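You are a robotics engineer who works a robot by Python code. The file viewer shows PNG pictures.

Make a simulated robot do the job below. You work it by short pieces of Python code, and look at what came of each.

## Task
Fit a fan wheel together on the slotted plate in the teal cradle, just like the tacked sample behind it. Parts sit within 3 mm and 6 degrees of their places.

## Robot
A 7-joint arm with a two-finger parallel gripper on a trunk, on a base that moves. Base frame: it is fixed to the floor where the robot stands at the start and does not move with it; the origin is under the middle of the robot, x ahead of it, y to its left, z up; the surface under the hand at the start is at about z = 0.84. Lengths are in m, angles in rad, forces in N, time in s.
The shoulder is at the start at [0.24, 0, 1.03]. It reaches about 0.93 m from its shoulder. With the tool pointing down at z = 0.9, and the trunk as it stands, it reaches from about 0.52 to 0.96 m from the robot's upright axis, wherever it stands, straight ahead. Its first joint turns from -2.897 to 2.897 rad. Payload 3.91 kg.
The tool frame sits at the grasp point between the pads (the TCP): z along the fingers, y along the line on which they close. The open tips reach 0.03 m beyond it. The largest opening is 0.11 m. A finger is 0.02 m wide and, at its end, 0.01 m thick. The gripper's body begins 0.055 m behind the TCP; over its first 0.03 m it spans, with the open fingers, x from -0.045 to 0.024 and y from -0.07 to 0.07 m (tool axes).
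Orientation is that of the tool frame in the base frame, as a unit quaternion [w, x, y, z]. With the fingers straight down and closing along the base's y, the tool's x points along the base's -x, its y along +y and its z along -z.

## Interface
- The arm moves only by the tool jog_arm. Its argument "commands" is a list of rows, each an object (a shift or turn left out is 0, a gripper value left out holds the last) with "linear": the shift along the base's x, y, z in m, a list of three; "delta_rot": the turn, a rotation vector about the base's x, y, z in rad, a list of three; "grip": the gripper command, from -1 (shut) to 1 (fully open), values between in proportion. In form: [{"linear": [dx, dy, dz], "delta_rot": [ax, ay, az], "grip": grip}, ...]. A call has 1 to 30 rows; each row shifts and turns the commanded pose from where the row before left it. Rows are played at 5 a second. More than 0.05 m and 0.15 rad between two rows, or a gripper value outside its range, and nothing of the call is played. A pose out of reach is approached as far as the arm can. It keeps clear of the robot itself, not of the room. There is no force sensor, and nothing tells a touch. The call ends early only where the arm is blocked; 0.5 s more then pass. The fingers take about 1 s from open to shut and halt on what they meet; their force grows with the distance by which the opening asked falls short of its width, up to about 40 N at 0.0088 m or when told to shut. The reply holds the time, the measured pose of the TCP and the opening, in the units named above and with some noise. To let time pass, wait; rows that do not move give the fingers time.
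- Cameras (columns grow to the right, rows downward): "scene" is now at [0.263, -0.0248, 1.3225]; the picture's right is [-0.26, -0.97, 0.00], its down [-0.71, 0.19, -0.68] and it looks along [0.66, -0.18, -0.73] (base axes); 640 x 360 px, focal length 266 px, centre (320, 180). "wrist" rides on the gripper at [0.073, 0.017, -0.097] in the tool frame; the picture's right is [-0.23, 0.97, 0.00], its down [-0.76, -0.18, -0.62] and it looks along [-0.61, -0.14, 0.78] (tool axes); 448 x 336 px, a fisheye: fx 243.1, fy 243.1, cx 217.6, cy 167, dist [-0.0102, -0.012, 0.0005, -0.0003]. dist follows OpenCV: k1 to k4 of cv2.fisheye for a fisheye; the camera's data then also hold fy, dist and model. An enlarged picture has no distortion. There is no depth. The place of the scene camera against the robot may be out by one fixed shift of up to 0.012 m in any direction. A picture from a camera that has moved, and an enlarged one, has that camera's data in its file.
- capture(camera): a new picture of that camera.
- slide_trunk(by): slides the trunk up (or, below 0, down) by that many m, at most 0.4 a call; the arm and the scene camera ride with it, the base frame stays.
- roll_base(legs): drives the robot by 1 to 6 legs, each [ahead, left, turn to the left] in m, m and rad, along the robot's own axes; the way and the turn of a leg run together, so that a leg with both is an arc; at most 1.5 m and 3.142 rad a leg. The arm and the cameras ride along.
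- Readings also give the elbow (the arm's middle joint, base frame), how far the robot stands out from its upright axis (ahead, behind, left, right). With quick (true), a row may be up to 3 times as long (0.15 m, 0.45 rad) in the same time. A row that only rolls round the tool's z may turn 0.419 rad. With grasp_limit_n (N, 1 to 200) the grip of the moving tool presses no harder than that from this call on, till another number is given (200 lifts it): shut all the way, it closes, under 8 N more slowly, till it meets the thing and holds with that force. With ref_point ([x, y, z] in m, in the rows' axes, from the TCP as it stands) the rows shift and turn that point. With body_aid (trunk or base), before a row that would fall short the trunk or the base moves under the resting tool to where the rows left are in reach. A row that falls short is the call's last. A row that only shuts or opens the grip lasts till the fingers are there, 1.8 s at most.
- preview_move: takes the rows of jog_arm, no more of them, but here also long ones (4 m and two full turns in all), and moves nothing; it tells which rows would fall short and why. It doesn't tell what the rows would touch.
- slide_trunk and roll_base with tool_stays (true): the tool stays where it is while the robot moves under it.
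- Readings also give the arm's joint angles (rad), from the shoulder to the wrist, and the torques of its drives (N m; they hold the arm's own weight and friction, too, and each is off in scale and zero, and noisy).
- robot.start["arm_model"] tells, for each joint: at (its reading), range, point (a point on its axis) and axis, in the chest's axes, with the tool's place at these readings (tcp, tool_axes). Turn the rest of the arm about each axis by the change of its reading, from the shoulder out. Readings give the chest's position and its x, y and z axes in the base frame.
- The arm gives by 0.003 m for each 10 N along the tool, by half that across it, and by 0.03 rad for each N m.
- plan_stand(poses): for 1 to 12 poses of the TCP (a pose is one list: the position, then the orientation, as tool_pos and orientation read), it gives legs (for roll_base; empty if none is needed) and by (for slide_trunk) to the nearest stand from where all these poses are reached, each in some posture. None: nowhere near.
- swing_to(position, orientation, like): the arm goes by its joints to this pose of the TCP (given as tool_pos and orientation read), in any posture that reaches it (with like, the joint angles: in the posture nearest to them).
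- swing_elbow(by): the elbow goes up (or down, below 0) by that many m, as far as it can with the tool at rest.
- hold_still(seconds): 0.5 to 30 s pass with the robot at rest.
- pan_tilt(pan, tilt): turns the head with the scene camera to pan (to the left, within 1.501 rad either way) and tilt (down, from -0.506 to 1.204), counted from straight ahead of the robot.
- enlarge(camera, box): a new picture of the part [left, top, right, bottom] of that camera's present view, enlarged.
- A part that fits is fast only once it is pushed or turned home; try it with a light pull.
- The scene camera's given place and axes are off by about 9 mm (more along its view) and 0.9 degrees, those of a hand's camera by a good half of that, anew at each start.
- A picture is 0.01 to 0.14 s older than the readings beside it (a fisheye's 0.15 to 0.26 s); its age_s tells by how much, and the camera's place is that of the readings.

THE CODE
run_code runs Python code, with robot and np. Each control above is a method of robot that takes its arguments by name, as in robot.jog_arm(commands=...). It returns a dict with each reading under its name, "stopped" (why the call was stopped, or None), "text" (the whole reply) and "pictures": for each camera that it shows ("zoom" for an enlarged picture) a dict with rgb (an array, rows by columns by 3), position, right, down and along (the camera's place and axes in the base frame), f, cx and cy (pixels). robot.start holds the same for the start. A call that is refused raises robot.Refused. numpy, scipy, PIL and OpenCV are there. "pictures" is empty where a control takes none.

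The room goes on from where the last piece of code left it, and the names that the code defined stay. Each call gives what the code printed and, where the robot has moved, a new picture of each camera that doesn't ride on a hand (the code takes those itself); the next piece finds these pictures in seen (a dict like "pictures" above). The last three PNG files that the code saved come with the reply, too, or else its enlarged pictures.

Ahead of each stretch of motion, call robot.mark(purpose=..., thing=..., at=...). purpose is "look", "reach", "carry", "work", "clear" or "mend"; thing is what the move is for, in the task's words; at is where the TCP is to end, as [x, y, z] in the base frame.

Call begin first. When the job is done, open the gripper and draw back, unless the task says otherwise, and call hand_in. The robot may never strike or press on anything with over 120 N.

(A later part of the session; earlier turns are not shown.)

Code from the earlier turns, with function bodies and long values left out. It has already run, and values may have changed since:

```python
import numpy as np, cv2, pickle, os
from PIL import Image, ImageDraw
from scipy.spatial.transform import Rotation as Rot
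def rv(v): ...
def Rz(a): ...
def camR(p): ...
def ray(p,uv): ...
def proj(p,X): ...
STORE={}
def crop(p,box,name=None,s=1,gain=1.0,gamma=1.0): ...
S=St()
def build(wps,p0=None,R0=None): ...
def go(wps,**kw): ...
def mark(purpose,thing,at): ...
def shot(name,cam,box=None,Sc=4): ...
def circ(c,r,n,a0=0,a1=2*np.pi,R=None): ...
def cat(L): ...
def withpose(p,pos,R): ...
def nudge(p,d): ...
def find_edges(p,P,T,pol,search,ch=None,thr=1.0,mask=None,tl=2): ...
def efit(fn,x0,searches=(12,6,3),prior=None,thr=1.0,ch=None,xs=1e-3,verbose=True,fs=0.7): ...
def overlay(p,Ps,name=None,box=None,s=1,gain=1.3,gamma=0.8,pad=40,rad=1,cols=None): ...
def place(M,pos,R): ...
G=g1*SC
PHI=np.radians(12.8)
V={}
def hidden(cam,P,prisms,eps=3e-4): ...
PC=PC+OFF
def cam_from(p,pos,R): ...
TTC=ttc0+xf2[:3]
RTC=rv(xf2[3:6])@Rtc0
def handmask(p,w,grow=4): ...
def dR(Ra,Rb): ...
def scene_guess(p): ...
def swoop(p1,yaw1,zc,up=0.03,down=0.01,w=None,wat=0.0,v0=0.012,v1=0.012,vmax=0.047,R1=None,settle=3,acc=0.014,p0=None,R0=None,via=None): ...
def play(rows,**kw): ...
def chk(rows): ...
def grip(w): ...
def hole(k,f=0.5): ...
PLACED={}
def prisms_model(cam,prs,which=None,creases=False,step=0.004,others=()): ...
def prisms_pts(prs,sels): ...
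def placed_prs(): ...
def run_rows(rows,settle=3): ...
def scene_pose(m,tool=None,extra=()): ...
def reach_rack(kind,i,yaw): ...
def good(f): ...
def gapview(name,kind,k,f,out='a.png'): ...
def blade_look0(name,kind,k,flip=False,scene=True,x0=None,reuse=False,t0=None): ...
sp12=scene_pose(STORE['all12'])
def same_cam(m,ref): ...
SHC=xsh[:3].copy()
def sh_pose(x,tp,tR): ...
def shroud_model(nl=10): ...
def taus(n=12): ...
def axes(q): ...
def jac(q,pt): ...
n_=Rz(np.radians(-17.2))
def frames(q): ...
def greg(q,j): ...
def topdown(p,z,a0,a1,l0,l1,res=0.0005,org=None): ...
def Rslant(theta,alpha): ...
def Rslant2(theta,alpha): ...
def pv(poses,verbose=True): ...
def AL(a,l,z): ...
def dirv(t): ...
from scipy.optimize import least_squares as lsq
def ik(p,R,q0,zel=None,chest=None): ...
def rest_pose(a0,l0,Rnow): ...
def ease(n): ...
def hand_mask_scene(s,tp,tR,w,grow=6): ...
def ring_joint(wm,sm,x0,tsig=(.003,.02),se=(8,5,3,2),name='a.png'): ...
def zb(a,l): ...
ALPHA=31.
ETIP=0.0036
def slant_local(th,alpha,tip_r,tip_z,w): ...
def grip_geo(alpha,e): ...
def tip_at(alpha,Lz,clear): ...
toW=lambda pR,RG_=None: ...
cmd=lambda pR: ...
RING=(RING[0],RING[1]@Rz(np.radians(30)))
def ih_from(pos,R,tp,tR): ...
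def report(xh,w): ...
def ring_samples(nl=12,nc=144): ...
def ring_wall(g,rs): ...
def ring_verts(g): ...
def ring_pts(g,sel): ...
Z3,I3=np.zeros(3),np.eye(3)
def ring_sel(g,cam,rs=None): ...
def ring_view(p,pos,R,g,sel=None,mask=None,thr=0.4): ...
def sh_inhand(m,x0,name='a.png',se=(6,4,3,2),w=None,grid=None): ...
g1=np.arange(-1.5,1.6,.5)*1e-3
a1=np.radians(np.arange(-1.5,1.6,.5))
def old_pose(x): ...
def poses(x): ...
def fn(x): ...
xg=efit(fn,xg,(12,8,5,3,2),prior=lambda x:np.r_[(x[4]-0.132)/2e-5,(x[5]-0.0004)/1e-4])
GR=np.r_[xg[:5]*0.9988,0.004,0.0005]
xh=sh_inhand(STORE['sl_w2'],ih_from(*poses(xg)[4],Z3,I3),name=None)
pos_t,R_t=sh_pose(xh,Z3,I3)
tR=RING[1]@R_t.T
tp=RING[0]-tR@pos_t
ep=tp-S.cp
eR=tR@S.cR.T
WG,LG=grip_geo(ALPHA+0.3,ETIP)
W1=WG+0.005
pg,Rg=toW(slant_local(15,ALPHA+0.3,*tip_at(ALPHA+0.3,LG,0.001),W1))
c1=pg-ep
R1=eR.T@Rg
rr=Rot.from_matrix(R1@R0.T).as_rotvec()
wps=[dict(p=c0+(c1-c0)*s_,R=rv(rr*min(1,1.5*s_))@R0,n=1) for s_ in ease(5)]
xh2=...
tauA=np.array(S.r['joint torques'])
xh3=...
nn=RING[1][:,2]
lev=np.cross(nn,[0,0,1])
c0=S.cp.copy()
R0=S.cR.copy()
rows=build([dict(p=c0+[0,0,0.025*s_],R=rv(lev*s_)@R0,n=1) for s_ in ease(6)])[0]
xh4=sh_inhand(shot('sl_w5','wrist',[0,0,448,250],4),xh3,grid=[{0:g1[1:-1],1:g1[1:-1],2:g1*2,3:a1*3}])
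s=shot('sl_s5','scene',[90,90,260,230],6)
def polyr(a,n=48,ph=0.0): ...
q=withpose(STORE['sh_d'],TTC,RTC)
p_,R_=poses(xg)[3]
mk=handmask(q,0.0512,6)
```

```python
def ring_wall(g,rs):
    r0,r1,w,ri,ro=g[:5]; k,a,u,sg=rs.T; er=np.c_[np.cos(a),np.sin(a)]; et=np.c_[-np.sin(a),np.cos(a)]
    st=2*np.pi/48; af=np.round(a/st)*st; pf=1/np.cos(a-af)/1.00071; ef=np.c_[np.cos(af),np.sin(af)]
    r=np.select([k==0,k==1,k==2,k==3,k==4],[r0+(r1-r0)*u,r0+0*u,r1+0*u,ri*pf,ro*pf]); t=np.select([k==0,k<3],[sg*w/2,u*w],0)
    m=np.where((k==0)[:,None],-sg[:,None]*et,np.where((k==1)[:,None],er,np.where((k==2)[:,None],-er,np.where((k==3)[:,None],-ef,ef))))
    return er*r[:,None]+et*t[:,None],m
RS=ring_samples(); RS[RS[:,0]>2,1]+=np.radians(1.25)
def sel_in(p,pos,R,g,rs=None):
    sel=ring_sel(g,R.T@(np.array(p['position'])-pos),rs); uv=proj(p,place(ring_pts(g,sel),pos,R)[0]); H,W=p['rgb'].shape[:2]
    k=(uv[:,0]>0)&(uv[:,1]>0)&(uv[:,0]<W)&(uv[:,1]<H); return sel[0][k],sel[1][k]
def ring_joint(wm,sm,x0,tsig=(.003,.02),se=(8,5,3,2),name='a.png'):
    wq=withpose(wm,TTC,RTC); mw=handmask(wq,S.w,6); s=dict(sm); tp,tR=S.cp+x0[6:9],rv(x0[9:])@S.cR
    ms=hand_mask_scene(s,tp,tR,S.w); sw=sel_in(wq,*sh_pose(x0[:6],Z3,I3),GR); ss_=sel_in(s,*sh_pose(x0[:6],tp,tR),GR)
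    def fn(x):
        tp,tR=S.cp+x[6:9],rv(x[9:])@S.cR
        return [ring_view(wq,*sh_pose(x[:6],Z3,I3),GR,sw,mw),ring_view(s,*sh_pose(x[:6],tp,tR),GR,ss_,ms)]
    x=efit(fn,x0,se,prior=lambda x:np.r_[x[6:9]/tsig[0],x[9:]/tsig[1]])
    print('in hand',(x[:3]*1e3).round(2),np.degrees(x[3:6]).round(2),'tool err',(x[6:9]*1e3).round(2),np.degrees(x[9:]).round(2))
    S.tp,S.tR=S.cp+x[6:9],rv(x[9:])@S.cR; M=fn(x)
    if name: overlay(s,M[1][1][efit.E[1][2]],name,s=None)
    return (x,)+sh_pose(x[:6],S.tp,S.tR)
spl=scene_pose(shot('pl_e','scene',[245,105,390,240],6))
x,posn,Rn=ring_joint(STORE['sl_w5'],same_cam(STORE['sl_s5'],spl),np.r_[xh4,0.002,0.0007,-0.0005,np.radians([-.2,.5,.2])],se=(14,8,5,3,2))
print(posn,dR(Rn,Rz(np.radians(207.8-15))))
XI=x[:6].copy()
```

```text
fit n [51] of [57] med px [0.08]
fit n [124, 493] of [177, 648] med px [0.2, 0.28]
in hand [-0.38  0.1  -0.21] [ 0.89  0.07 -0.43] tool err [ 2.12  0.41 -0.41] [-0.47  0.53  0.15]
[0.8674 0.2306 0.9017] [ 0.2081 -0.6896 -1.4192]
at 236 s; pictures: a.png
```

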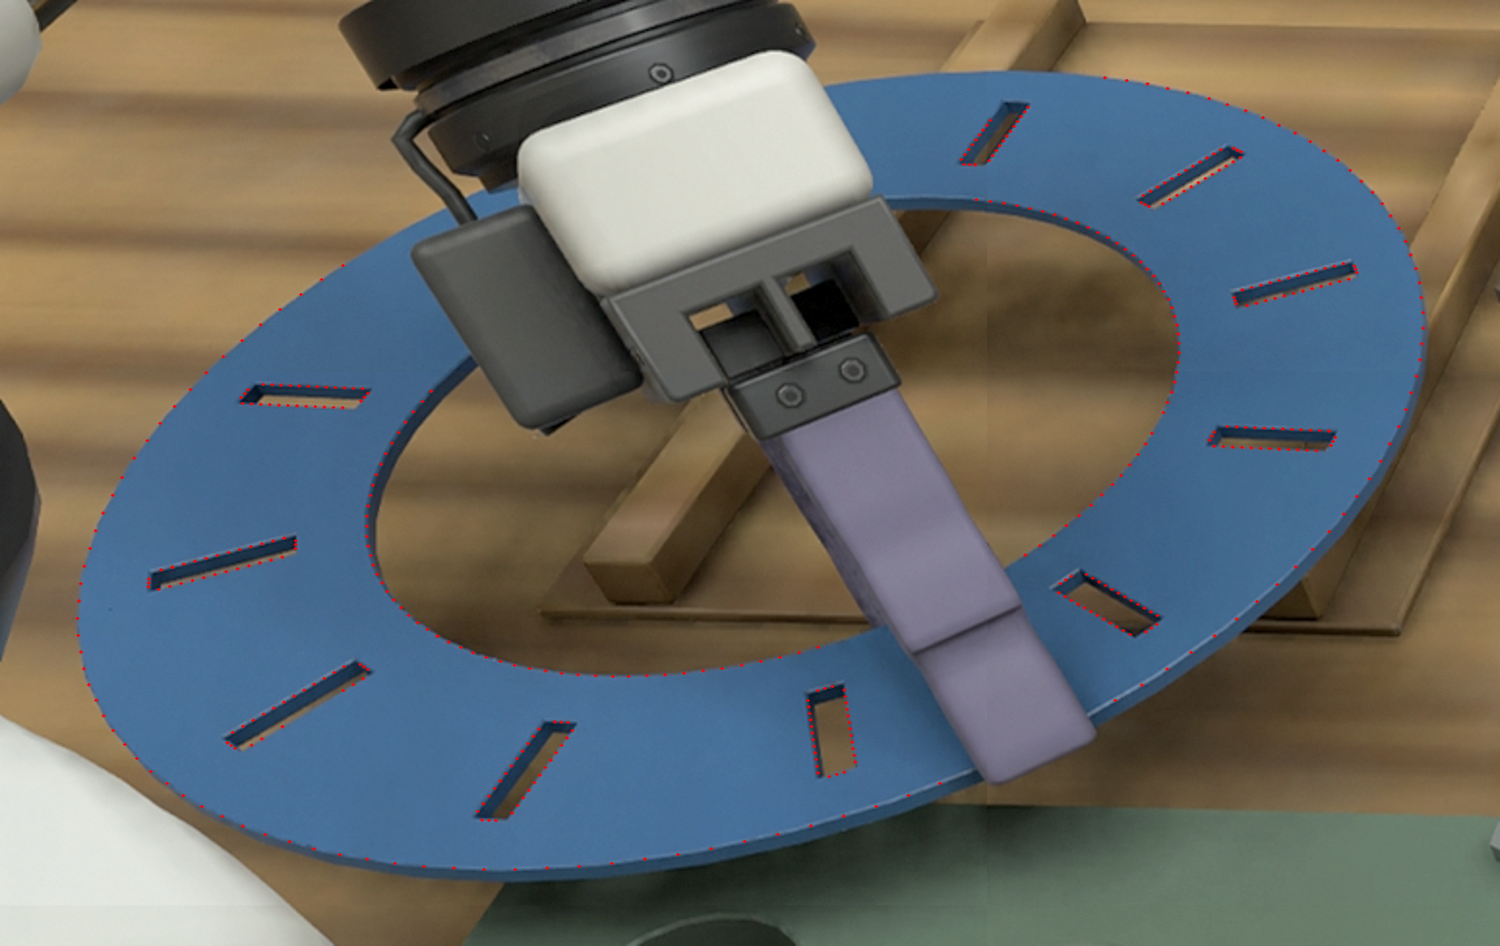

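```python
ZTAB=PC[2]+0.0727+0.00065; RGOAL=Rz(PHI+np.pi)
def tool_for(pos,R,xi):
    p_t,R_t=sh_pose(xi,Z3,I3); tR=R@R_t.T; return pos-tR@p_t,tR
tp1,tR1=tool_for(np.r_[PC[:2],ZTAB+0.004+0.007],RGOAL,XI); print(tp1)
pe=np.array([0.0008,-0.0002,-0.0005])
rows=swoop(tp1-pe,S.yaw+1.4,1.014,up=0.03,down=0.034,v0=0.006,v1=0.004,vmax=0.036,acc=0.005,R1=tR1,settle=0)
assert chk(rows)
# clearance check of ring and inner fingertip along the way
p=S.cp.copy(); R=S.cR.copy()
for r in rows:
    p=p+r['linear']; R=rv(r['delta_rot'])@R; c,Rr=sh_pose(XI,p,R); tip=p+R@[0,-S.w/2-.01,0.03]
    print(round(np.hypot(*(c-PC)[:2]),3),round(c[2]-0.004-ZTAB,3),round(tip[2]-ZTAB,3),end=' | ')
mark('carry','blue cover ring',tp1)
run_rows(rows)
w=shot('pw1','wrist',[0,0,448,250],4); crop(w,[0,0,1400,1000],'a.png',1,1.6,0.8)
s=shot('ps1','scene',[235,105,395,245],6); crop(s,[0,0,960,840],'b.png',1.4,1.4,0.8)
```

```text
[ 0.575  -0.1648  0.9628]
20 rows: every row is in reach
0.404 -0.034 -0.065 | 0.404 -0.021 -0.052 | 0.403 -0.003 -0.034 | 0.397 0.019 -0.012 | 0.379 0.039 0.009 | 0.35 0.053 0.022 | 0.315 0.059 0.029 | 0.279 0.06 0.03 | 0.244 0.06 0.03 | 0.209 0.059 0.03 | 0.173 0.059 0.03 | 0.138 0.059 0.03 | 0.103 0.059 0.03 | 0.068 0.059 0.03 | 0.037 0.058 0.029 | 0.012 0.056 0.028 | 0.001 0.041 0.012 | 0.001 0.025 -0.004 | 0.001 0.014 -0.015 | 0.001 0.007 -0.021 | t 240.9 stop None pos [ 0.575  -0.166   0.9642] err_mm [ 0.8 -1.4  0.9] yaw 117.05 rot_err_deg [-0.12 -0.21 -0.24] w 0.0456
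   q [-0.754  1.831  1.45   1.962  0.733  1.504 -0.112] tau [ -0.53  16.75 -12.3   -4.19  -0.94  -0.15  -0.05] elbow [0.518, 0.2118, 1.1268] chest [0.1414, -0.0009, 1.0287] base [-0.0024, 0.0004, 0.002]
at 241 s; pictures: scene, a.png, b.png
```

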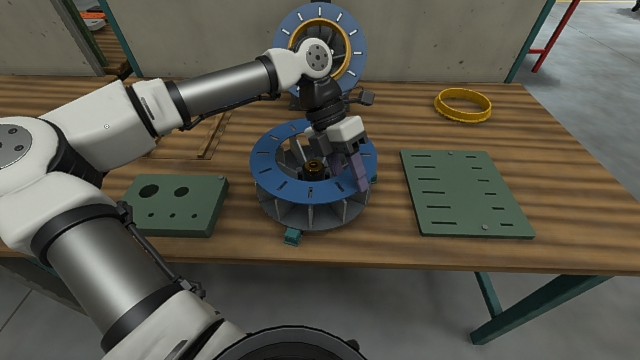

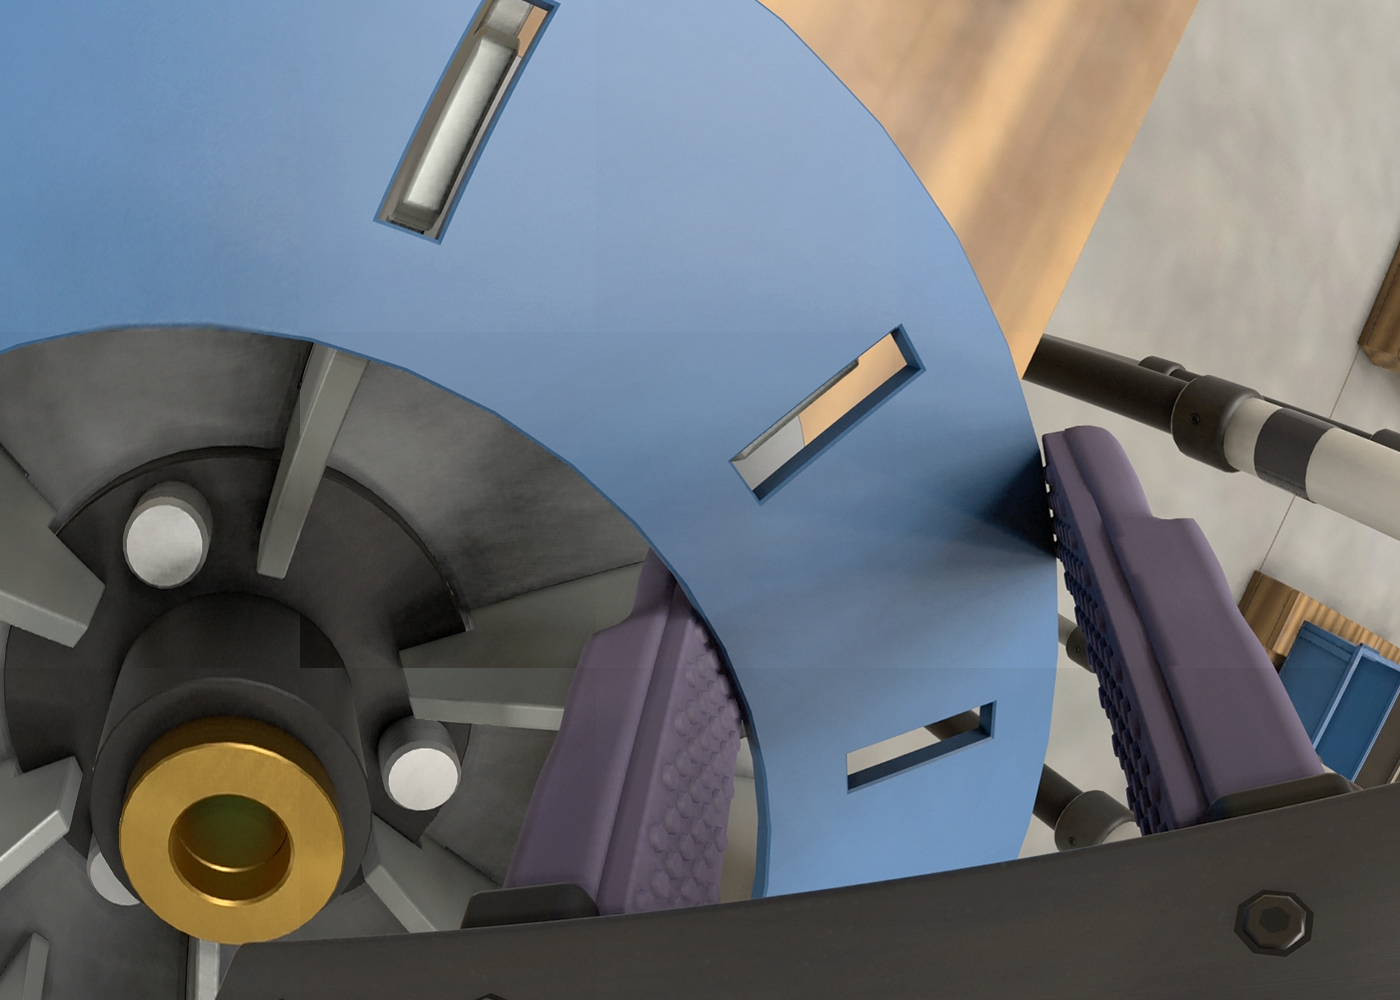

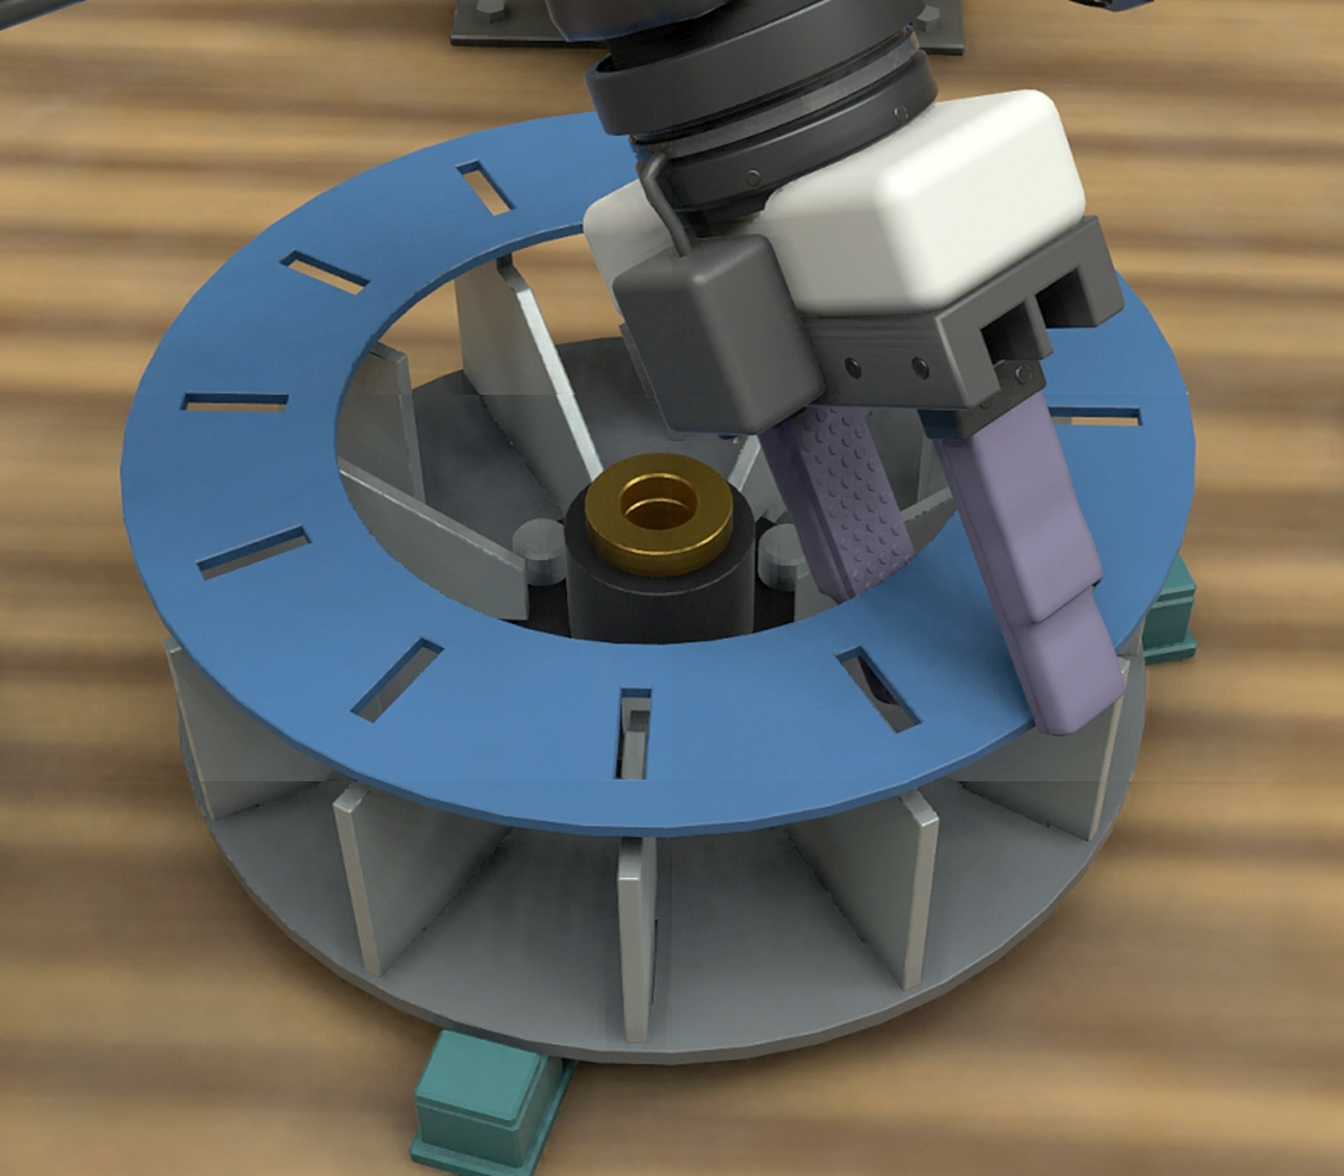

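```python
def ring_hides(cam,P,pos,R,mg=0.0006):
    c=R.T@(cam-pos); L=(P-pos)@R; h=np.zeros(len(P),bool); zone=[]
    for z in (0,-0.004):
        s=(z-c[2])/(L[:,2]-c[2]); X=c+(L-c)*s[:,None]; r=np.hypot(X[:,0],X[:,1]); a=np.arctan2(X[:,1],X[:,0]); d=a-np.round(a/(np.pi/6))*np.pi/6
        ins=(r*np.cos(d)>GR[0]+mg)&(r*np.cos(d)<GR[1]-mg)&(np.abs(r*np.sin(d))<GR[2]/2-mg)
        h|=(s<1)&(s>0)&(r>GR[3]-mg*2)&(r<GR[4]+mg*2)&~ins
    return h
def hub_hides(cam,P):
    h=np.zeros(len(P),bool)
    for cc,rad,z1 in [(PC,0.026,0.045),(PC,0.0195,0.0535)]+[(hole(j),0.0088,0.0215) for j in range(3)]:
        for z in np.linspace(0.008,z1,8)+PC[2]:
            s=(z-cam[2])/(P[:,2]-cam[2]); X=cam+(P-cam)*s[:,None]; h|=(s<1)&(s>0)&(np.hypot(*(X-cc)[:,:2].T)<rad)
    return h
def blades_seen(p,pos,R,step=0.002):
    cam=np.array(p['position']); prs=placed_prs(); B=prisms_pts(prs,prisms_model(cam,prs,step=step))
    h=ring_hides(cam,B[0],pos,R)|hub_hides(cam,B[0]); return tuple(a[~h] for a in B)
def rim_seen(p,pos,R):
    cam=np.array(p['position']); M=place(cat([circ([0,0,0],G[8],240)+(0,)]),PC,I3)
    h=ring_hides(cam,M[0],pos,R,0.001)|hub_hides(cam,M[0])|hidden(cam,M[0],[(a,b+.003,c,d) for a,b,c,d in placed_prs()],eps=0.001); return tuple(a[~h] for a in M)
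def tab_offsets(pos,R,show=True):
    out=[]
    for k in range(12):
        bp,bR=PLACED[k][1]; E=[]
        for r in (0.0965,0.1155):
            X=Rz(-(k-6)*np.pi/6)@(R.T@(bp+bR@[r,0,0.0727]-pos)); E.append([X[0]-r-((GR[0]+GR[1])/2-0.106),X[1],-0.004-X[2]])
        E=np.array(E); out.append([E[:,0].mean(),E[0,1],E[1,1],E[:,2].min()])
    out=np.array(out)*1e3
    if show:
        print('k      ',np.arange(12)*1.0); print('tab r  ',out[:,0].round(2)); print('tab t  ',out[:,1:3].mean(1).round(2)); print('gap z  ',out[:,3].round(1))
    return out
def best_goal():
    def f(x):
        o=tab_offsets(np.r_[PC[:2]+x[:2]*1e-3,ZTAB+0.004],Rz(x[2]*1e-2)@RGOAL,False); return np.r_[o[:,1],o[:,2]]
    s=lsq(lambda x:f(x)**3,np.zeros(3)); return PC[:2]+s.x[:2]*1e-3,Rz(s.x[2]*1e-2)@RGOAL,np.abs(f(s.x)).max(),s.x
GXY,GRR,mx,gx=best_goal(); print('goal',gx,mx)
def ring_look(name,x0,se=((10,6),(4,3),(2,)),reuse=False,draw=True,ssig=0.001,ihsig=None):
    wm=STORE[name+'w'] if reuse else shot(name+'w','wrist',[0,0,300,240],5); sm=STORE[name+'s'] if reuse else shot(name+'s','scene',[235,105,395,245],6)
    s0=scene_guess(sm); mw=handmask(wm,S.w,8); x=np.array(x0,float)
    def st(x):
        pos=np.r_[PC[:2],ZTAB]+x[:3]; R=rv(x[3:6])@RGOAL; tp,tR=tool_for(pos,R,x[6:12]); g=GR*np.r_[[1+x[18]]*5,1,1]
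        return pos,R,tp,tR,cam_from(wm,tp,tR),nudge(s0,x[12:18]),g
    for s_ in se:
        pos,R,tp,tR,q,s,g=st(x); ms=hand_mask_scene(s,tp,tR,S.w)
        sw=sel_in(q,pos,R,g); ss_=sel_in(s,pos,R,g); Bw=blades_seen(q,pos,R,0.0015); Bs=blades_seen(s,pos,R); Rs=rim_seen(s,pos,R)
        def fn(x):
            pos,R,tp,tR,q,s,g=st(x)
            return [ring_view(q,pos,R,g,sw,mw),ring_view(s,pos,R,g,ss_,ms),(q,)+Bw+(dict(mask=mw,thr=.4),),(s,)+Bs+(dict(mask=ms,thr=.4),),(s,)+Rs+(dict(mask=ms,thr=.4),)]
        x=efit(fn,x,s_,prior=lambda x:np.r_[(x[12:18]-SN0)/np.r_[[ssig]*3,[.002]*3],x[18]/0.001,(x[6:12]-XI)/(ihsig if ihsig is not None else np.r_[[.001]*3,[.01]*3])],verbose=s_ is se[-1])
    pos,R,tp,tR,q,s,g=st(x); S.tp,S.tR=tp,tR; V[name+'w']=q; V[name+'s']=s
    print('ring',(x[:3]*1e3).round(2),np.degrees(x[3:6]).round(2),'sd',(efit.sd[:3]*1e3).round(2),np.degrees(efit.sd[3:6]).round(2),'scale %.2f%%'%(x[18]*100))
    print('in hand',(x[6:9]*1e3).round(2),np.degrees(x[9:12]).round(2),'tool err',((tp-S.cp)*1e3).round(2),dR(tR,S.cR).round(2),'scene',(x[12:15]*1e3).round(2),np.degrees(x[15:18]).round(2))
    off=tab_offsets(pos,R)
    if draw:
        M=fn(x); overlay(q,[M[0][1][efit.E[0][2]],M[2][1][efit.E[2][2]]],'a.png',s=0.9,box=[0,0,1500,1200],gain=1.6)
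        overlay(s,[M[i][1][efit.E[i][2]] for i in (1,3,4)],'b.png',s=1.5,box=[60,60,900,800],gain=1.5)
    return dict(x=x,pos=pos,R=R,off=off)
sg=scene_guess(STORE['all12']); SN0=np.r_[camR(sg).T@(np.array(sp12['position'])-sg['position']),Rot.from_matrix(camR(sg).T@camR(sp12)).as_rotvec()]; print(SN0)
def x_guess(ep=Z3,eR=I3,xi=None,old=None):
    xi=XI if xi is None else xi; pos,R=sh_pose(xi,S.cp+ep,eR@S.cR)
    return np.r_[pos-np.r_[PC[:2],ZTAB],Rot.from_matrix(R@RGOAL.T).as_rotvec(),xi,SN0 if old is None else old[12:18],0 if old is None else old[18]]
F=ring_look('p1',x_guess(np.array([0.001,-0.0007,0])))
```

```text
goal [-0.2488  0.0943  0.0743] 0.3577114509294377
[ 0.     -0.0001  0.0004 -0.0001  0.0001  0.0001]
fit n [135, 327, 206, 297, 118] of [160, 648, 751, 532, 138] med px [0.46, 0.26, 0.64, 0.25, 0.24]
ring [ 1.3  -0.59 10.36] [-0.63  0.22 -0.2 ] sd [0.05 0.05 0.08] [0.04 0.05 0.02] scale 0.01%
in hand [-0.42 -0.12 -0.21] [ 0.37  0.14 -0.24] tool err [ 1.75 -0.55 -0.13] [-0.25 -0.17 -0.07] scene [-0.87  0.59  0.2 ] [0.09 0.09 0.02]
k       [ 0.  1.  2.  3.  4.  5.  6.  7.  8.  9. 10. 11.]
tab r   [-1.44 -1.03  0.51  1.15  0.96  1.31  0.61 -0.03 -0.53 -1.03 -1.75 -1.96]
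tab t   [ 1.84  1.8   1.95  2.07  1.08 -0.16 -0.43 -0.92 -1.1  -0.7  -0.28  0.6 ]
gap z   [5.7 5.3 5.2 5.1 5.7 6.3 6.9 7.3 7.4 7.3 6.9 6.4]
at 241 s; pictures: a.png, b.png
```

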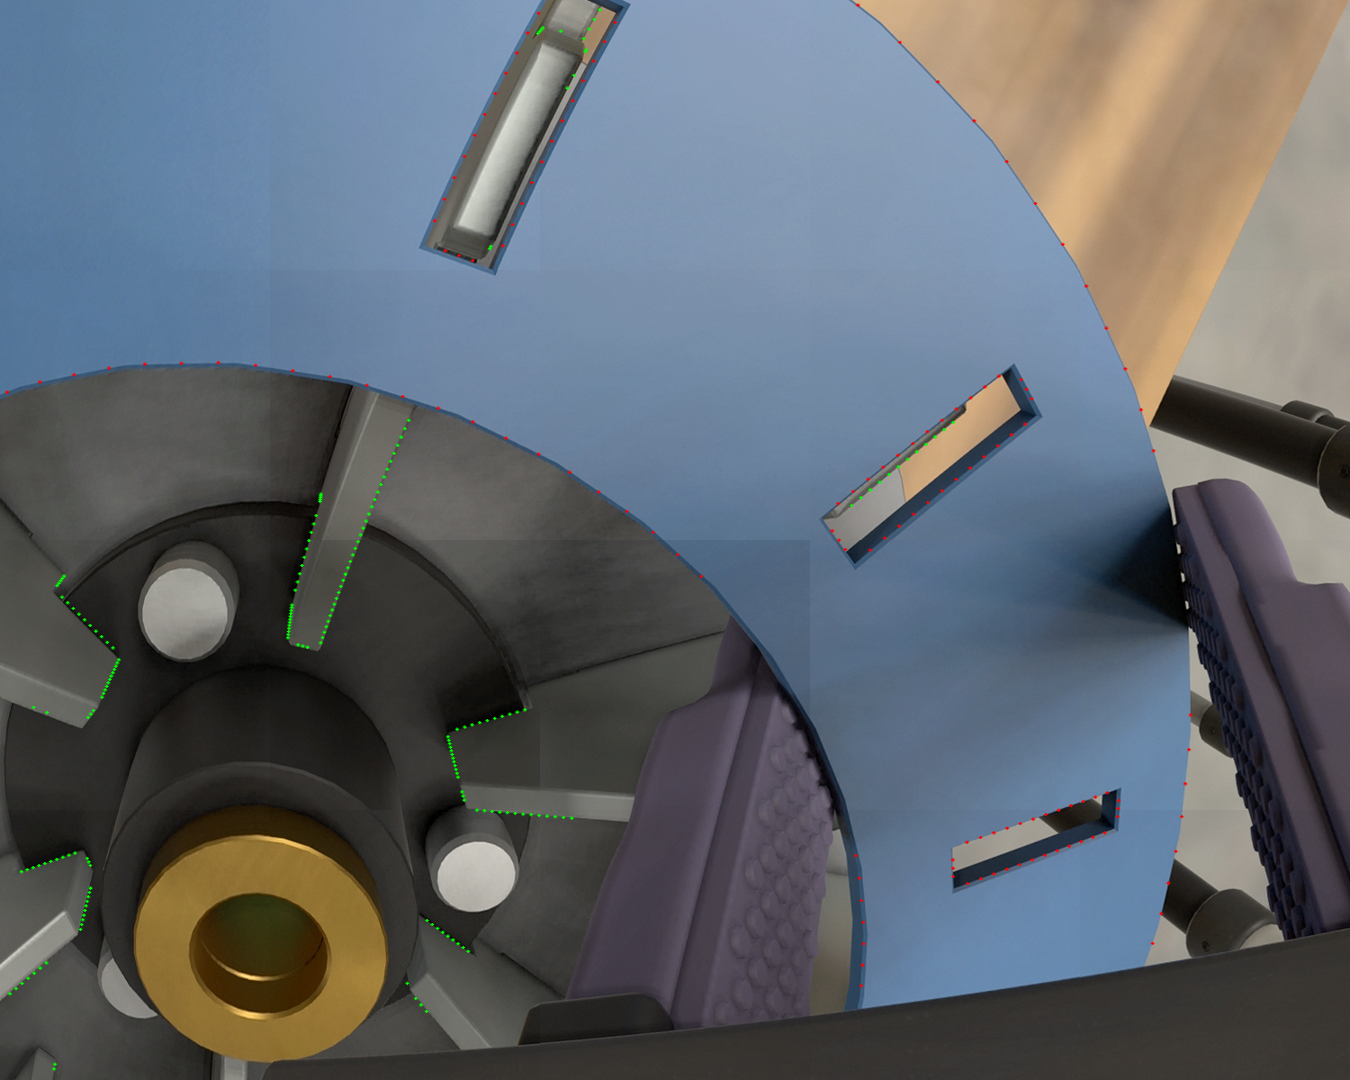

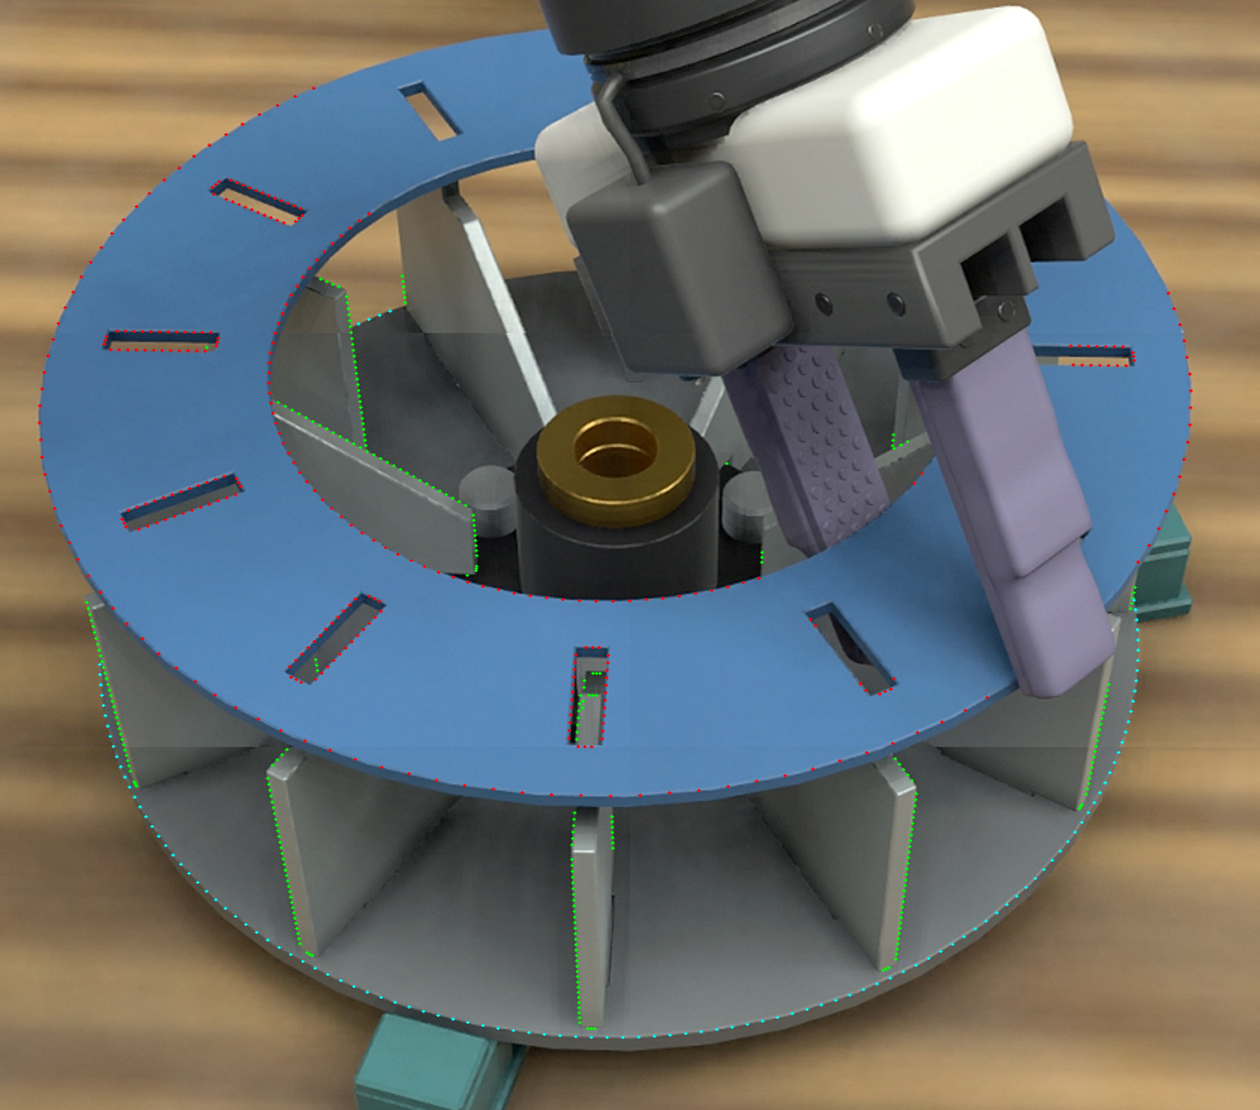

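```python
XI=0.5*(XI+F['x'][6:12]); SN0=F['x'][12:18].copy()*0.5+SN0*0.5
def ring_move(F,gap,gt=0.85,gr=0.9,gy=0.9,n=2,tilt=Z3,extra=Z3,settle=3):
    e=Rot.from_matrix(rv(tilt)@GRR@F['R'].T).as_rotvec()*[gr,gr,gy]; d=np.r_[(GXY-F['pos'][:2])*gt,ZTAB+0.004+gap-F['pos'][2]]+extra
    arm=S.tp-F['pos']; p1=S.cp+d+rv(e)@arm-arm; print('move',(d*1e3).round(2),np.degrees(e).round(2))
    old=(S.tp-S.cp,S.tR@S.cR.T)
    go([dict(p=p1,R=rv(e)@S.cR,n=n),dict(n=settle)])
    return x_guess(old[0],old[1],F['x'][6:12],F['x'])
mark('carry','blue cover ring',tool_for(np.r_[GXY,ZTAB+0.004-0.009],GRR,XI)[0])
x0=ring_move(F,0.0028)
F=ring_look('p2',x0)
```

```text
move [-1.32  0.58 -3.56] [ 0.57 -0.2   0.22]
t 242.8 stop None pos [ 0.5719 -0.1647  0.9587] err_mm [-1.2 -0.3 -0.3] yaw 117.81 rot_err_deg [-0.19  0.13  0.15] w 0.0456
   q [-0.757  1.833  1.459  1.974  0.742  1.494 -0.122] tau [ -0.06  15.69 -12.35  -3.99  -0.85  -0.16  -0.06] elbow [0.5166, 0.2135, 1.126] chest [0.1415, -0.0009, 1.0288] base [-0.0024, 0.0004, 0.002]
fit n [124, 326, 196, 288, 116] of [160, 648, 775, 560, 137] med px [0.43, 0.34, 0.58, 0.23, 0.26]
ring [-0.91  0.61  6.29] [0.02 0.08 0.25] sd [0.05 0.04 0.08] [0.04 0.05 0.03] scale -0.04%
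in hand [-0.79 -0.13  0.3 ] [ 0.42 -0.02 -0.26] tool err [ 1.44 -0.45 -0.18] [-0.31 -0.14  0.22] scene [-0.67  0.31  0.72] [0.01 0.07 0.06]
k       [ 0.  1.  2.  3.  4.  5.  6.  7.  8.  9. 10. 11.]
tab r   [ 0.39 -0.33 -0.09 -0.6  -1.48 -1.16 -1.22 -0.73  0.09  0.74  0.69  0.51]
tab t   [-0.75 -1.47 -1.35 -0.6  -0.45 -0.38  0.51  0.7   0.54  0.3  -0.41 -0.84]
gap z   [2.2 2.3 2.5 2.2 2.4 2.4 2.3 2.3 2.2 2.2 2.2 2.2]
at 243 s; pictures: scene, a.png, b.png
```

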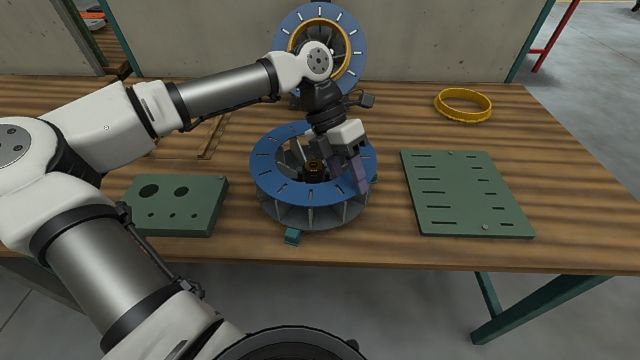

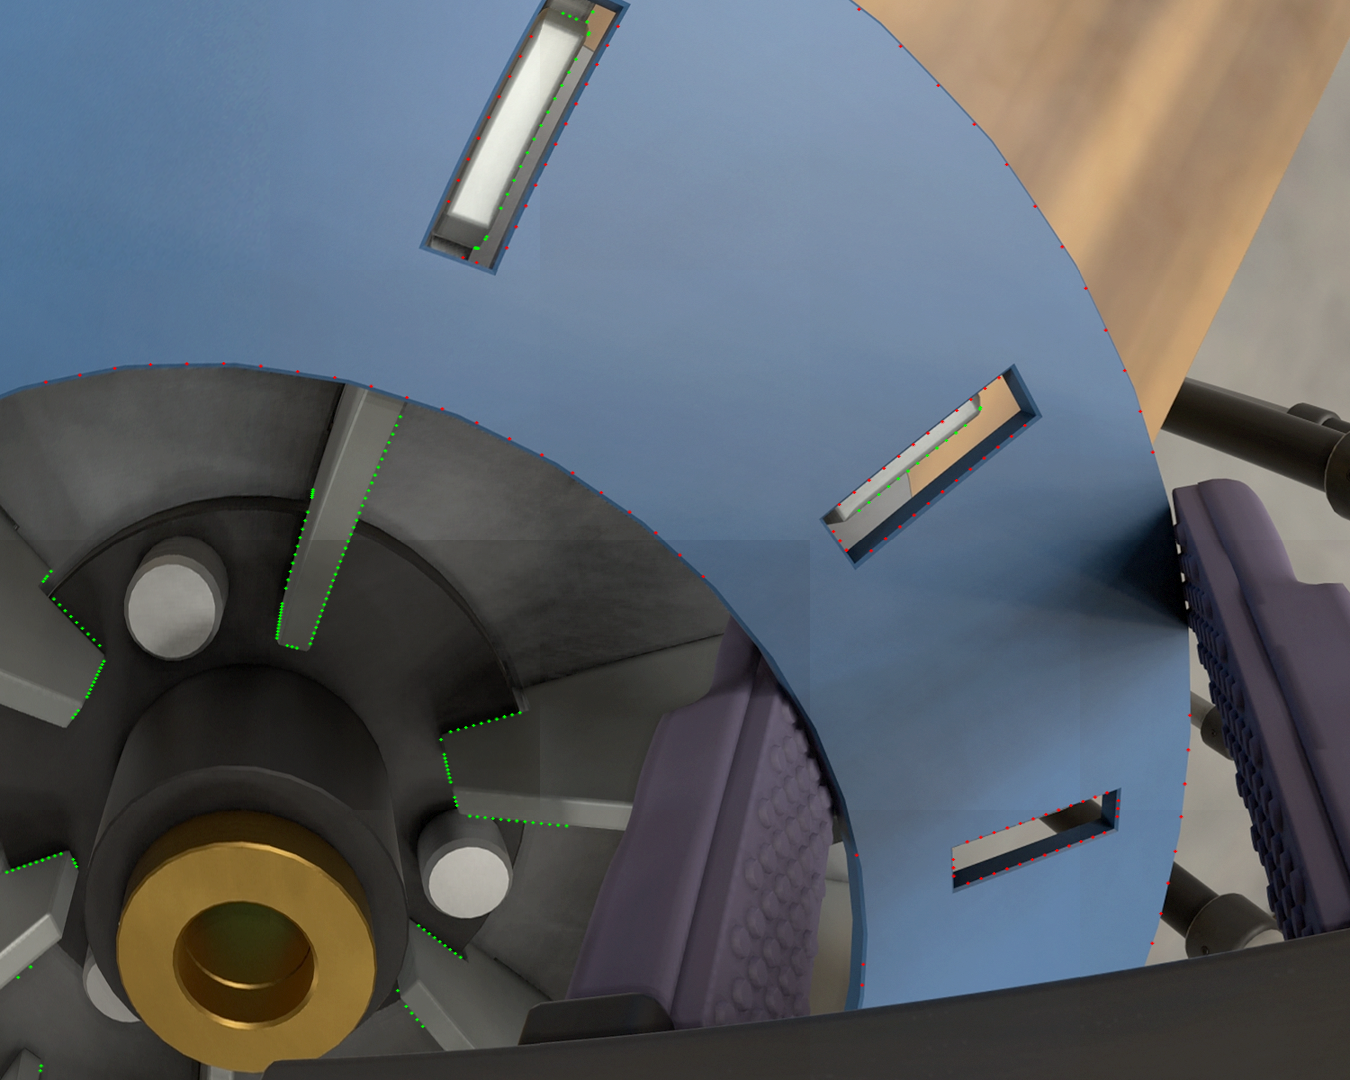

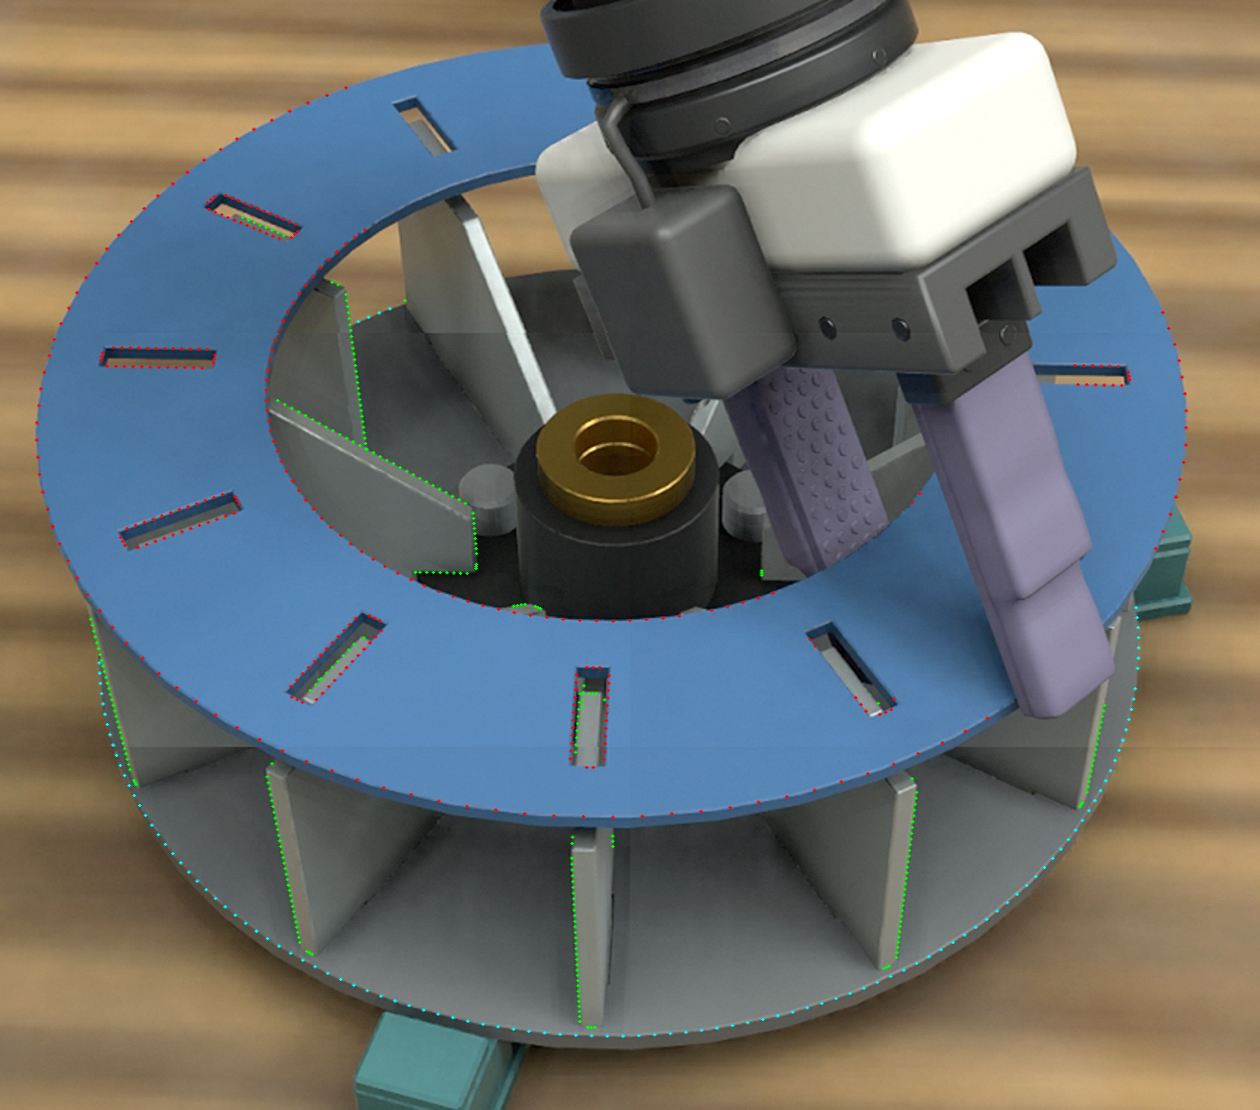

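```python
h8=shot('p2h','wrist',[85,0,150,70],6); h7=shot('p2h7','wrist',[175,75,240,135],6)
im=np.hstack([crop(h8,[0,0,390,420],None,2,1.4,0.9),np.pad(crop(h7,[0,0,390,360],None,2,1.4,0.9),((0,120),(0,0),(0,0)))]); Image.fromarray(im).save('a.png')
s=V['p2s']; ims=[]
for k in (0,1,2,3,4,5,6,8):
    uv=proj(s,(PC+Rz(PHI+k*np.pi/6)@[0.106,0,0.078])[None])[0].astype(int); ims.append(crop(s,[uv[0]-48,uv[1]-48,uv[0]+48,uv[1]+48],None,4,1.5,0.85))
Image.fromarray(np.vstack([np.hstack(ims[:4]),np.hstack(ims[4:])])).save('b.png')
```

```text
at 243 s; pictures: a.png, b.png
```

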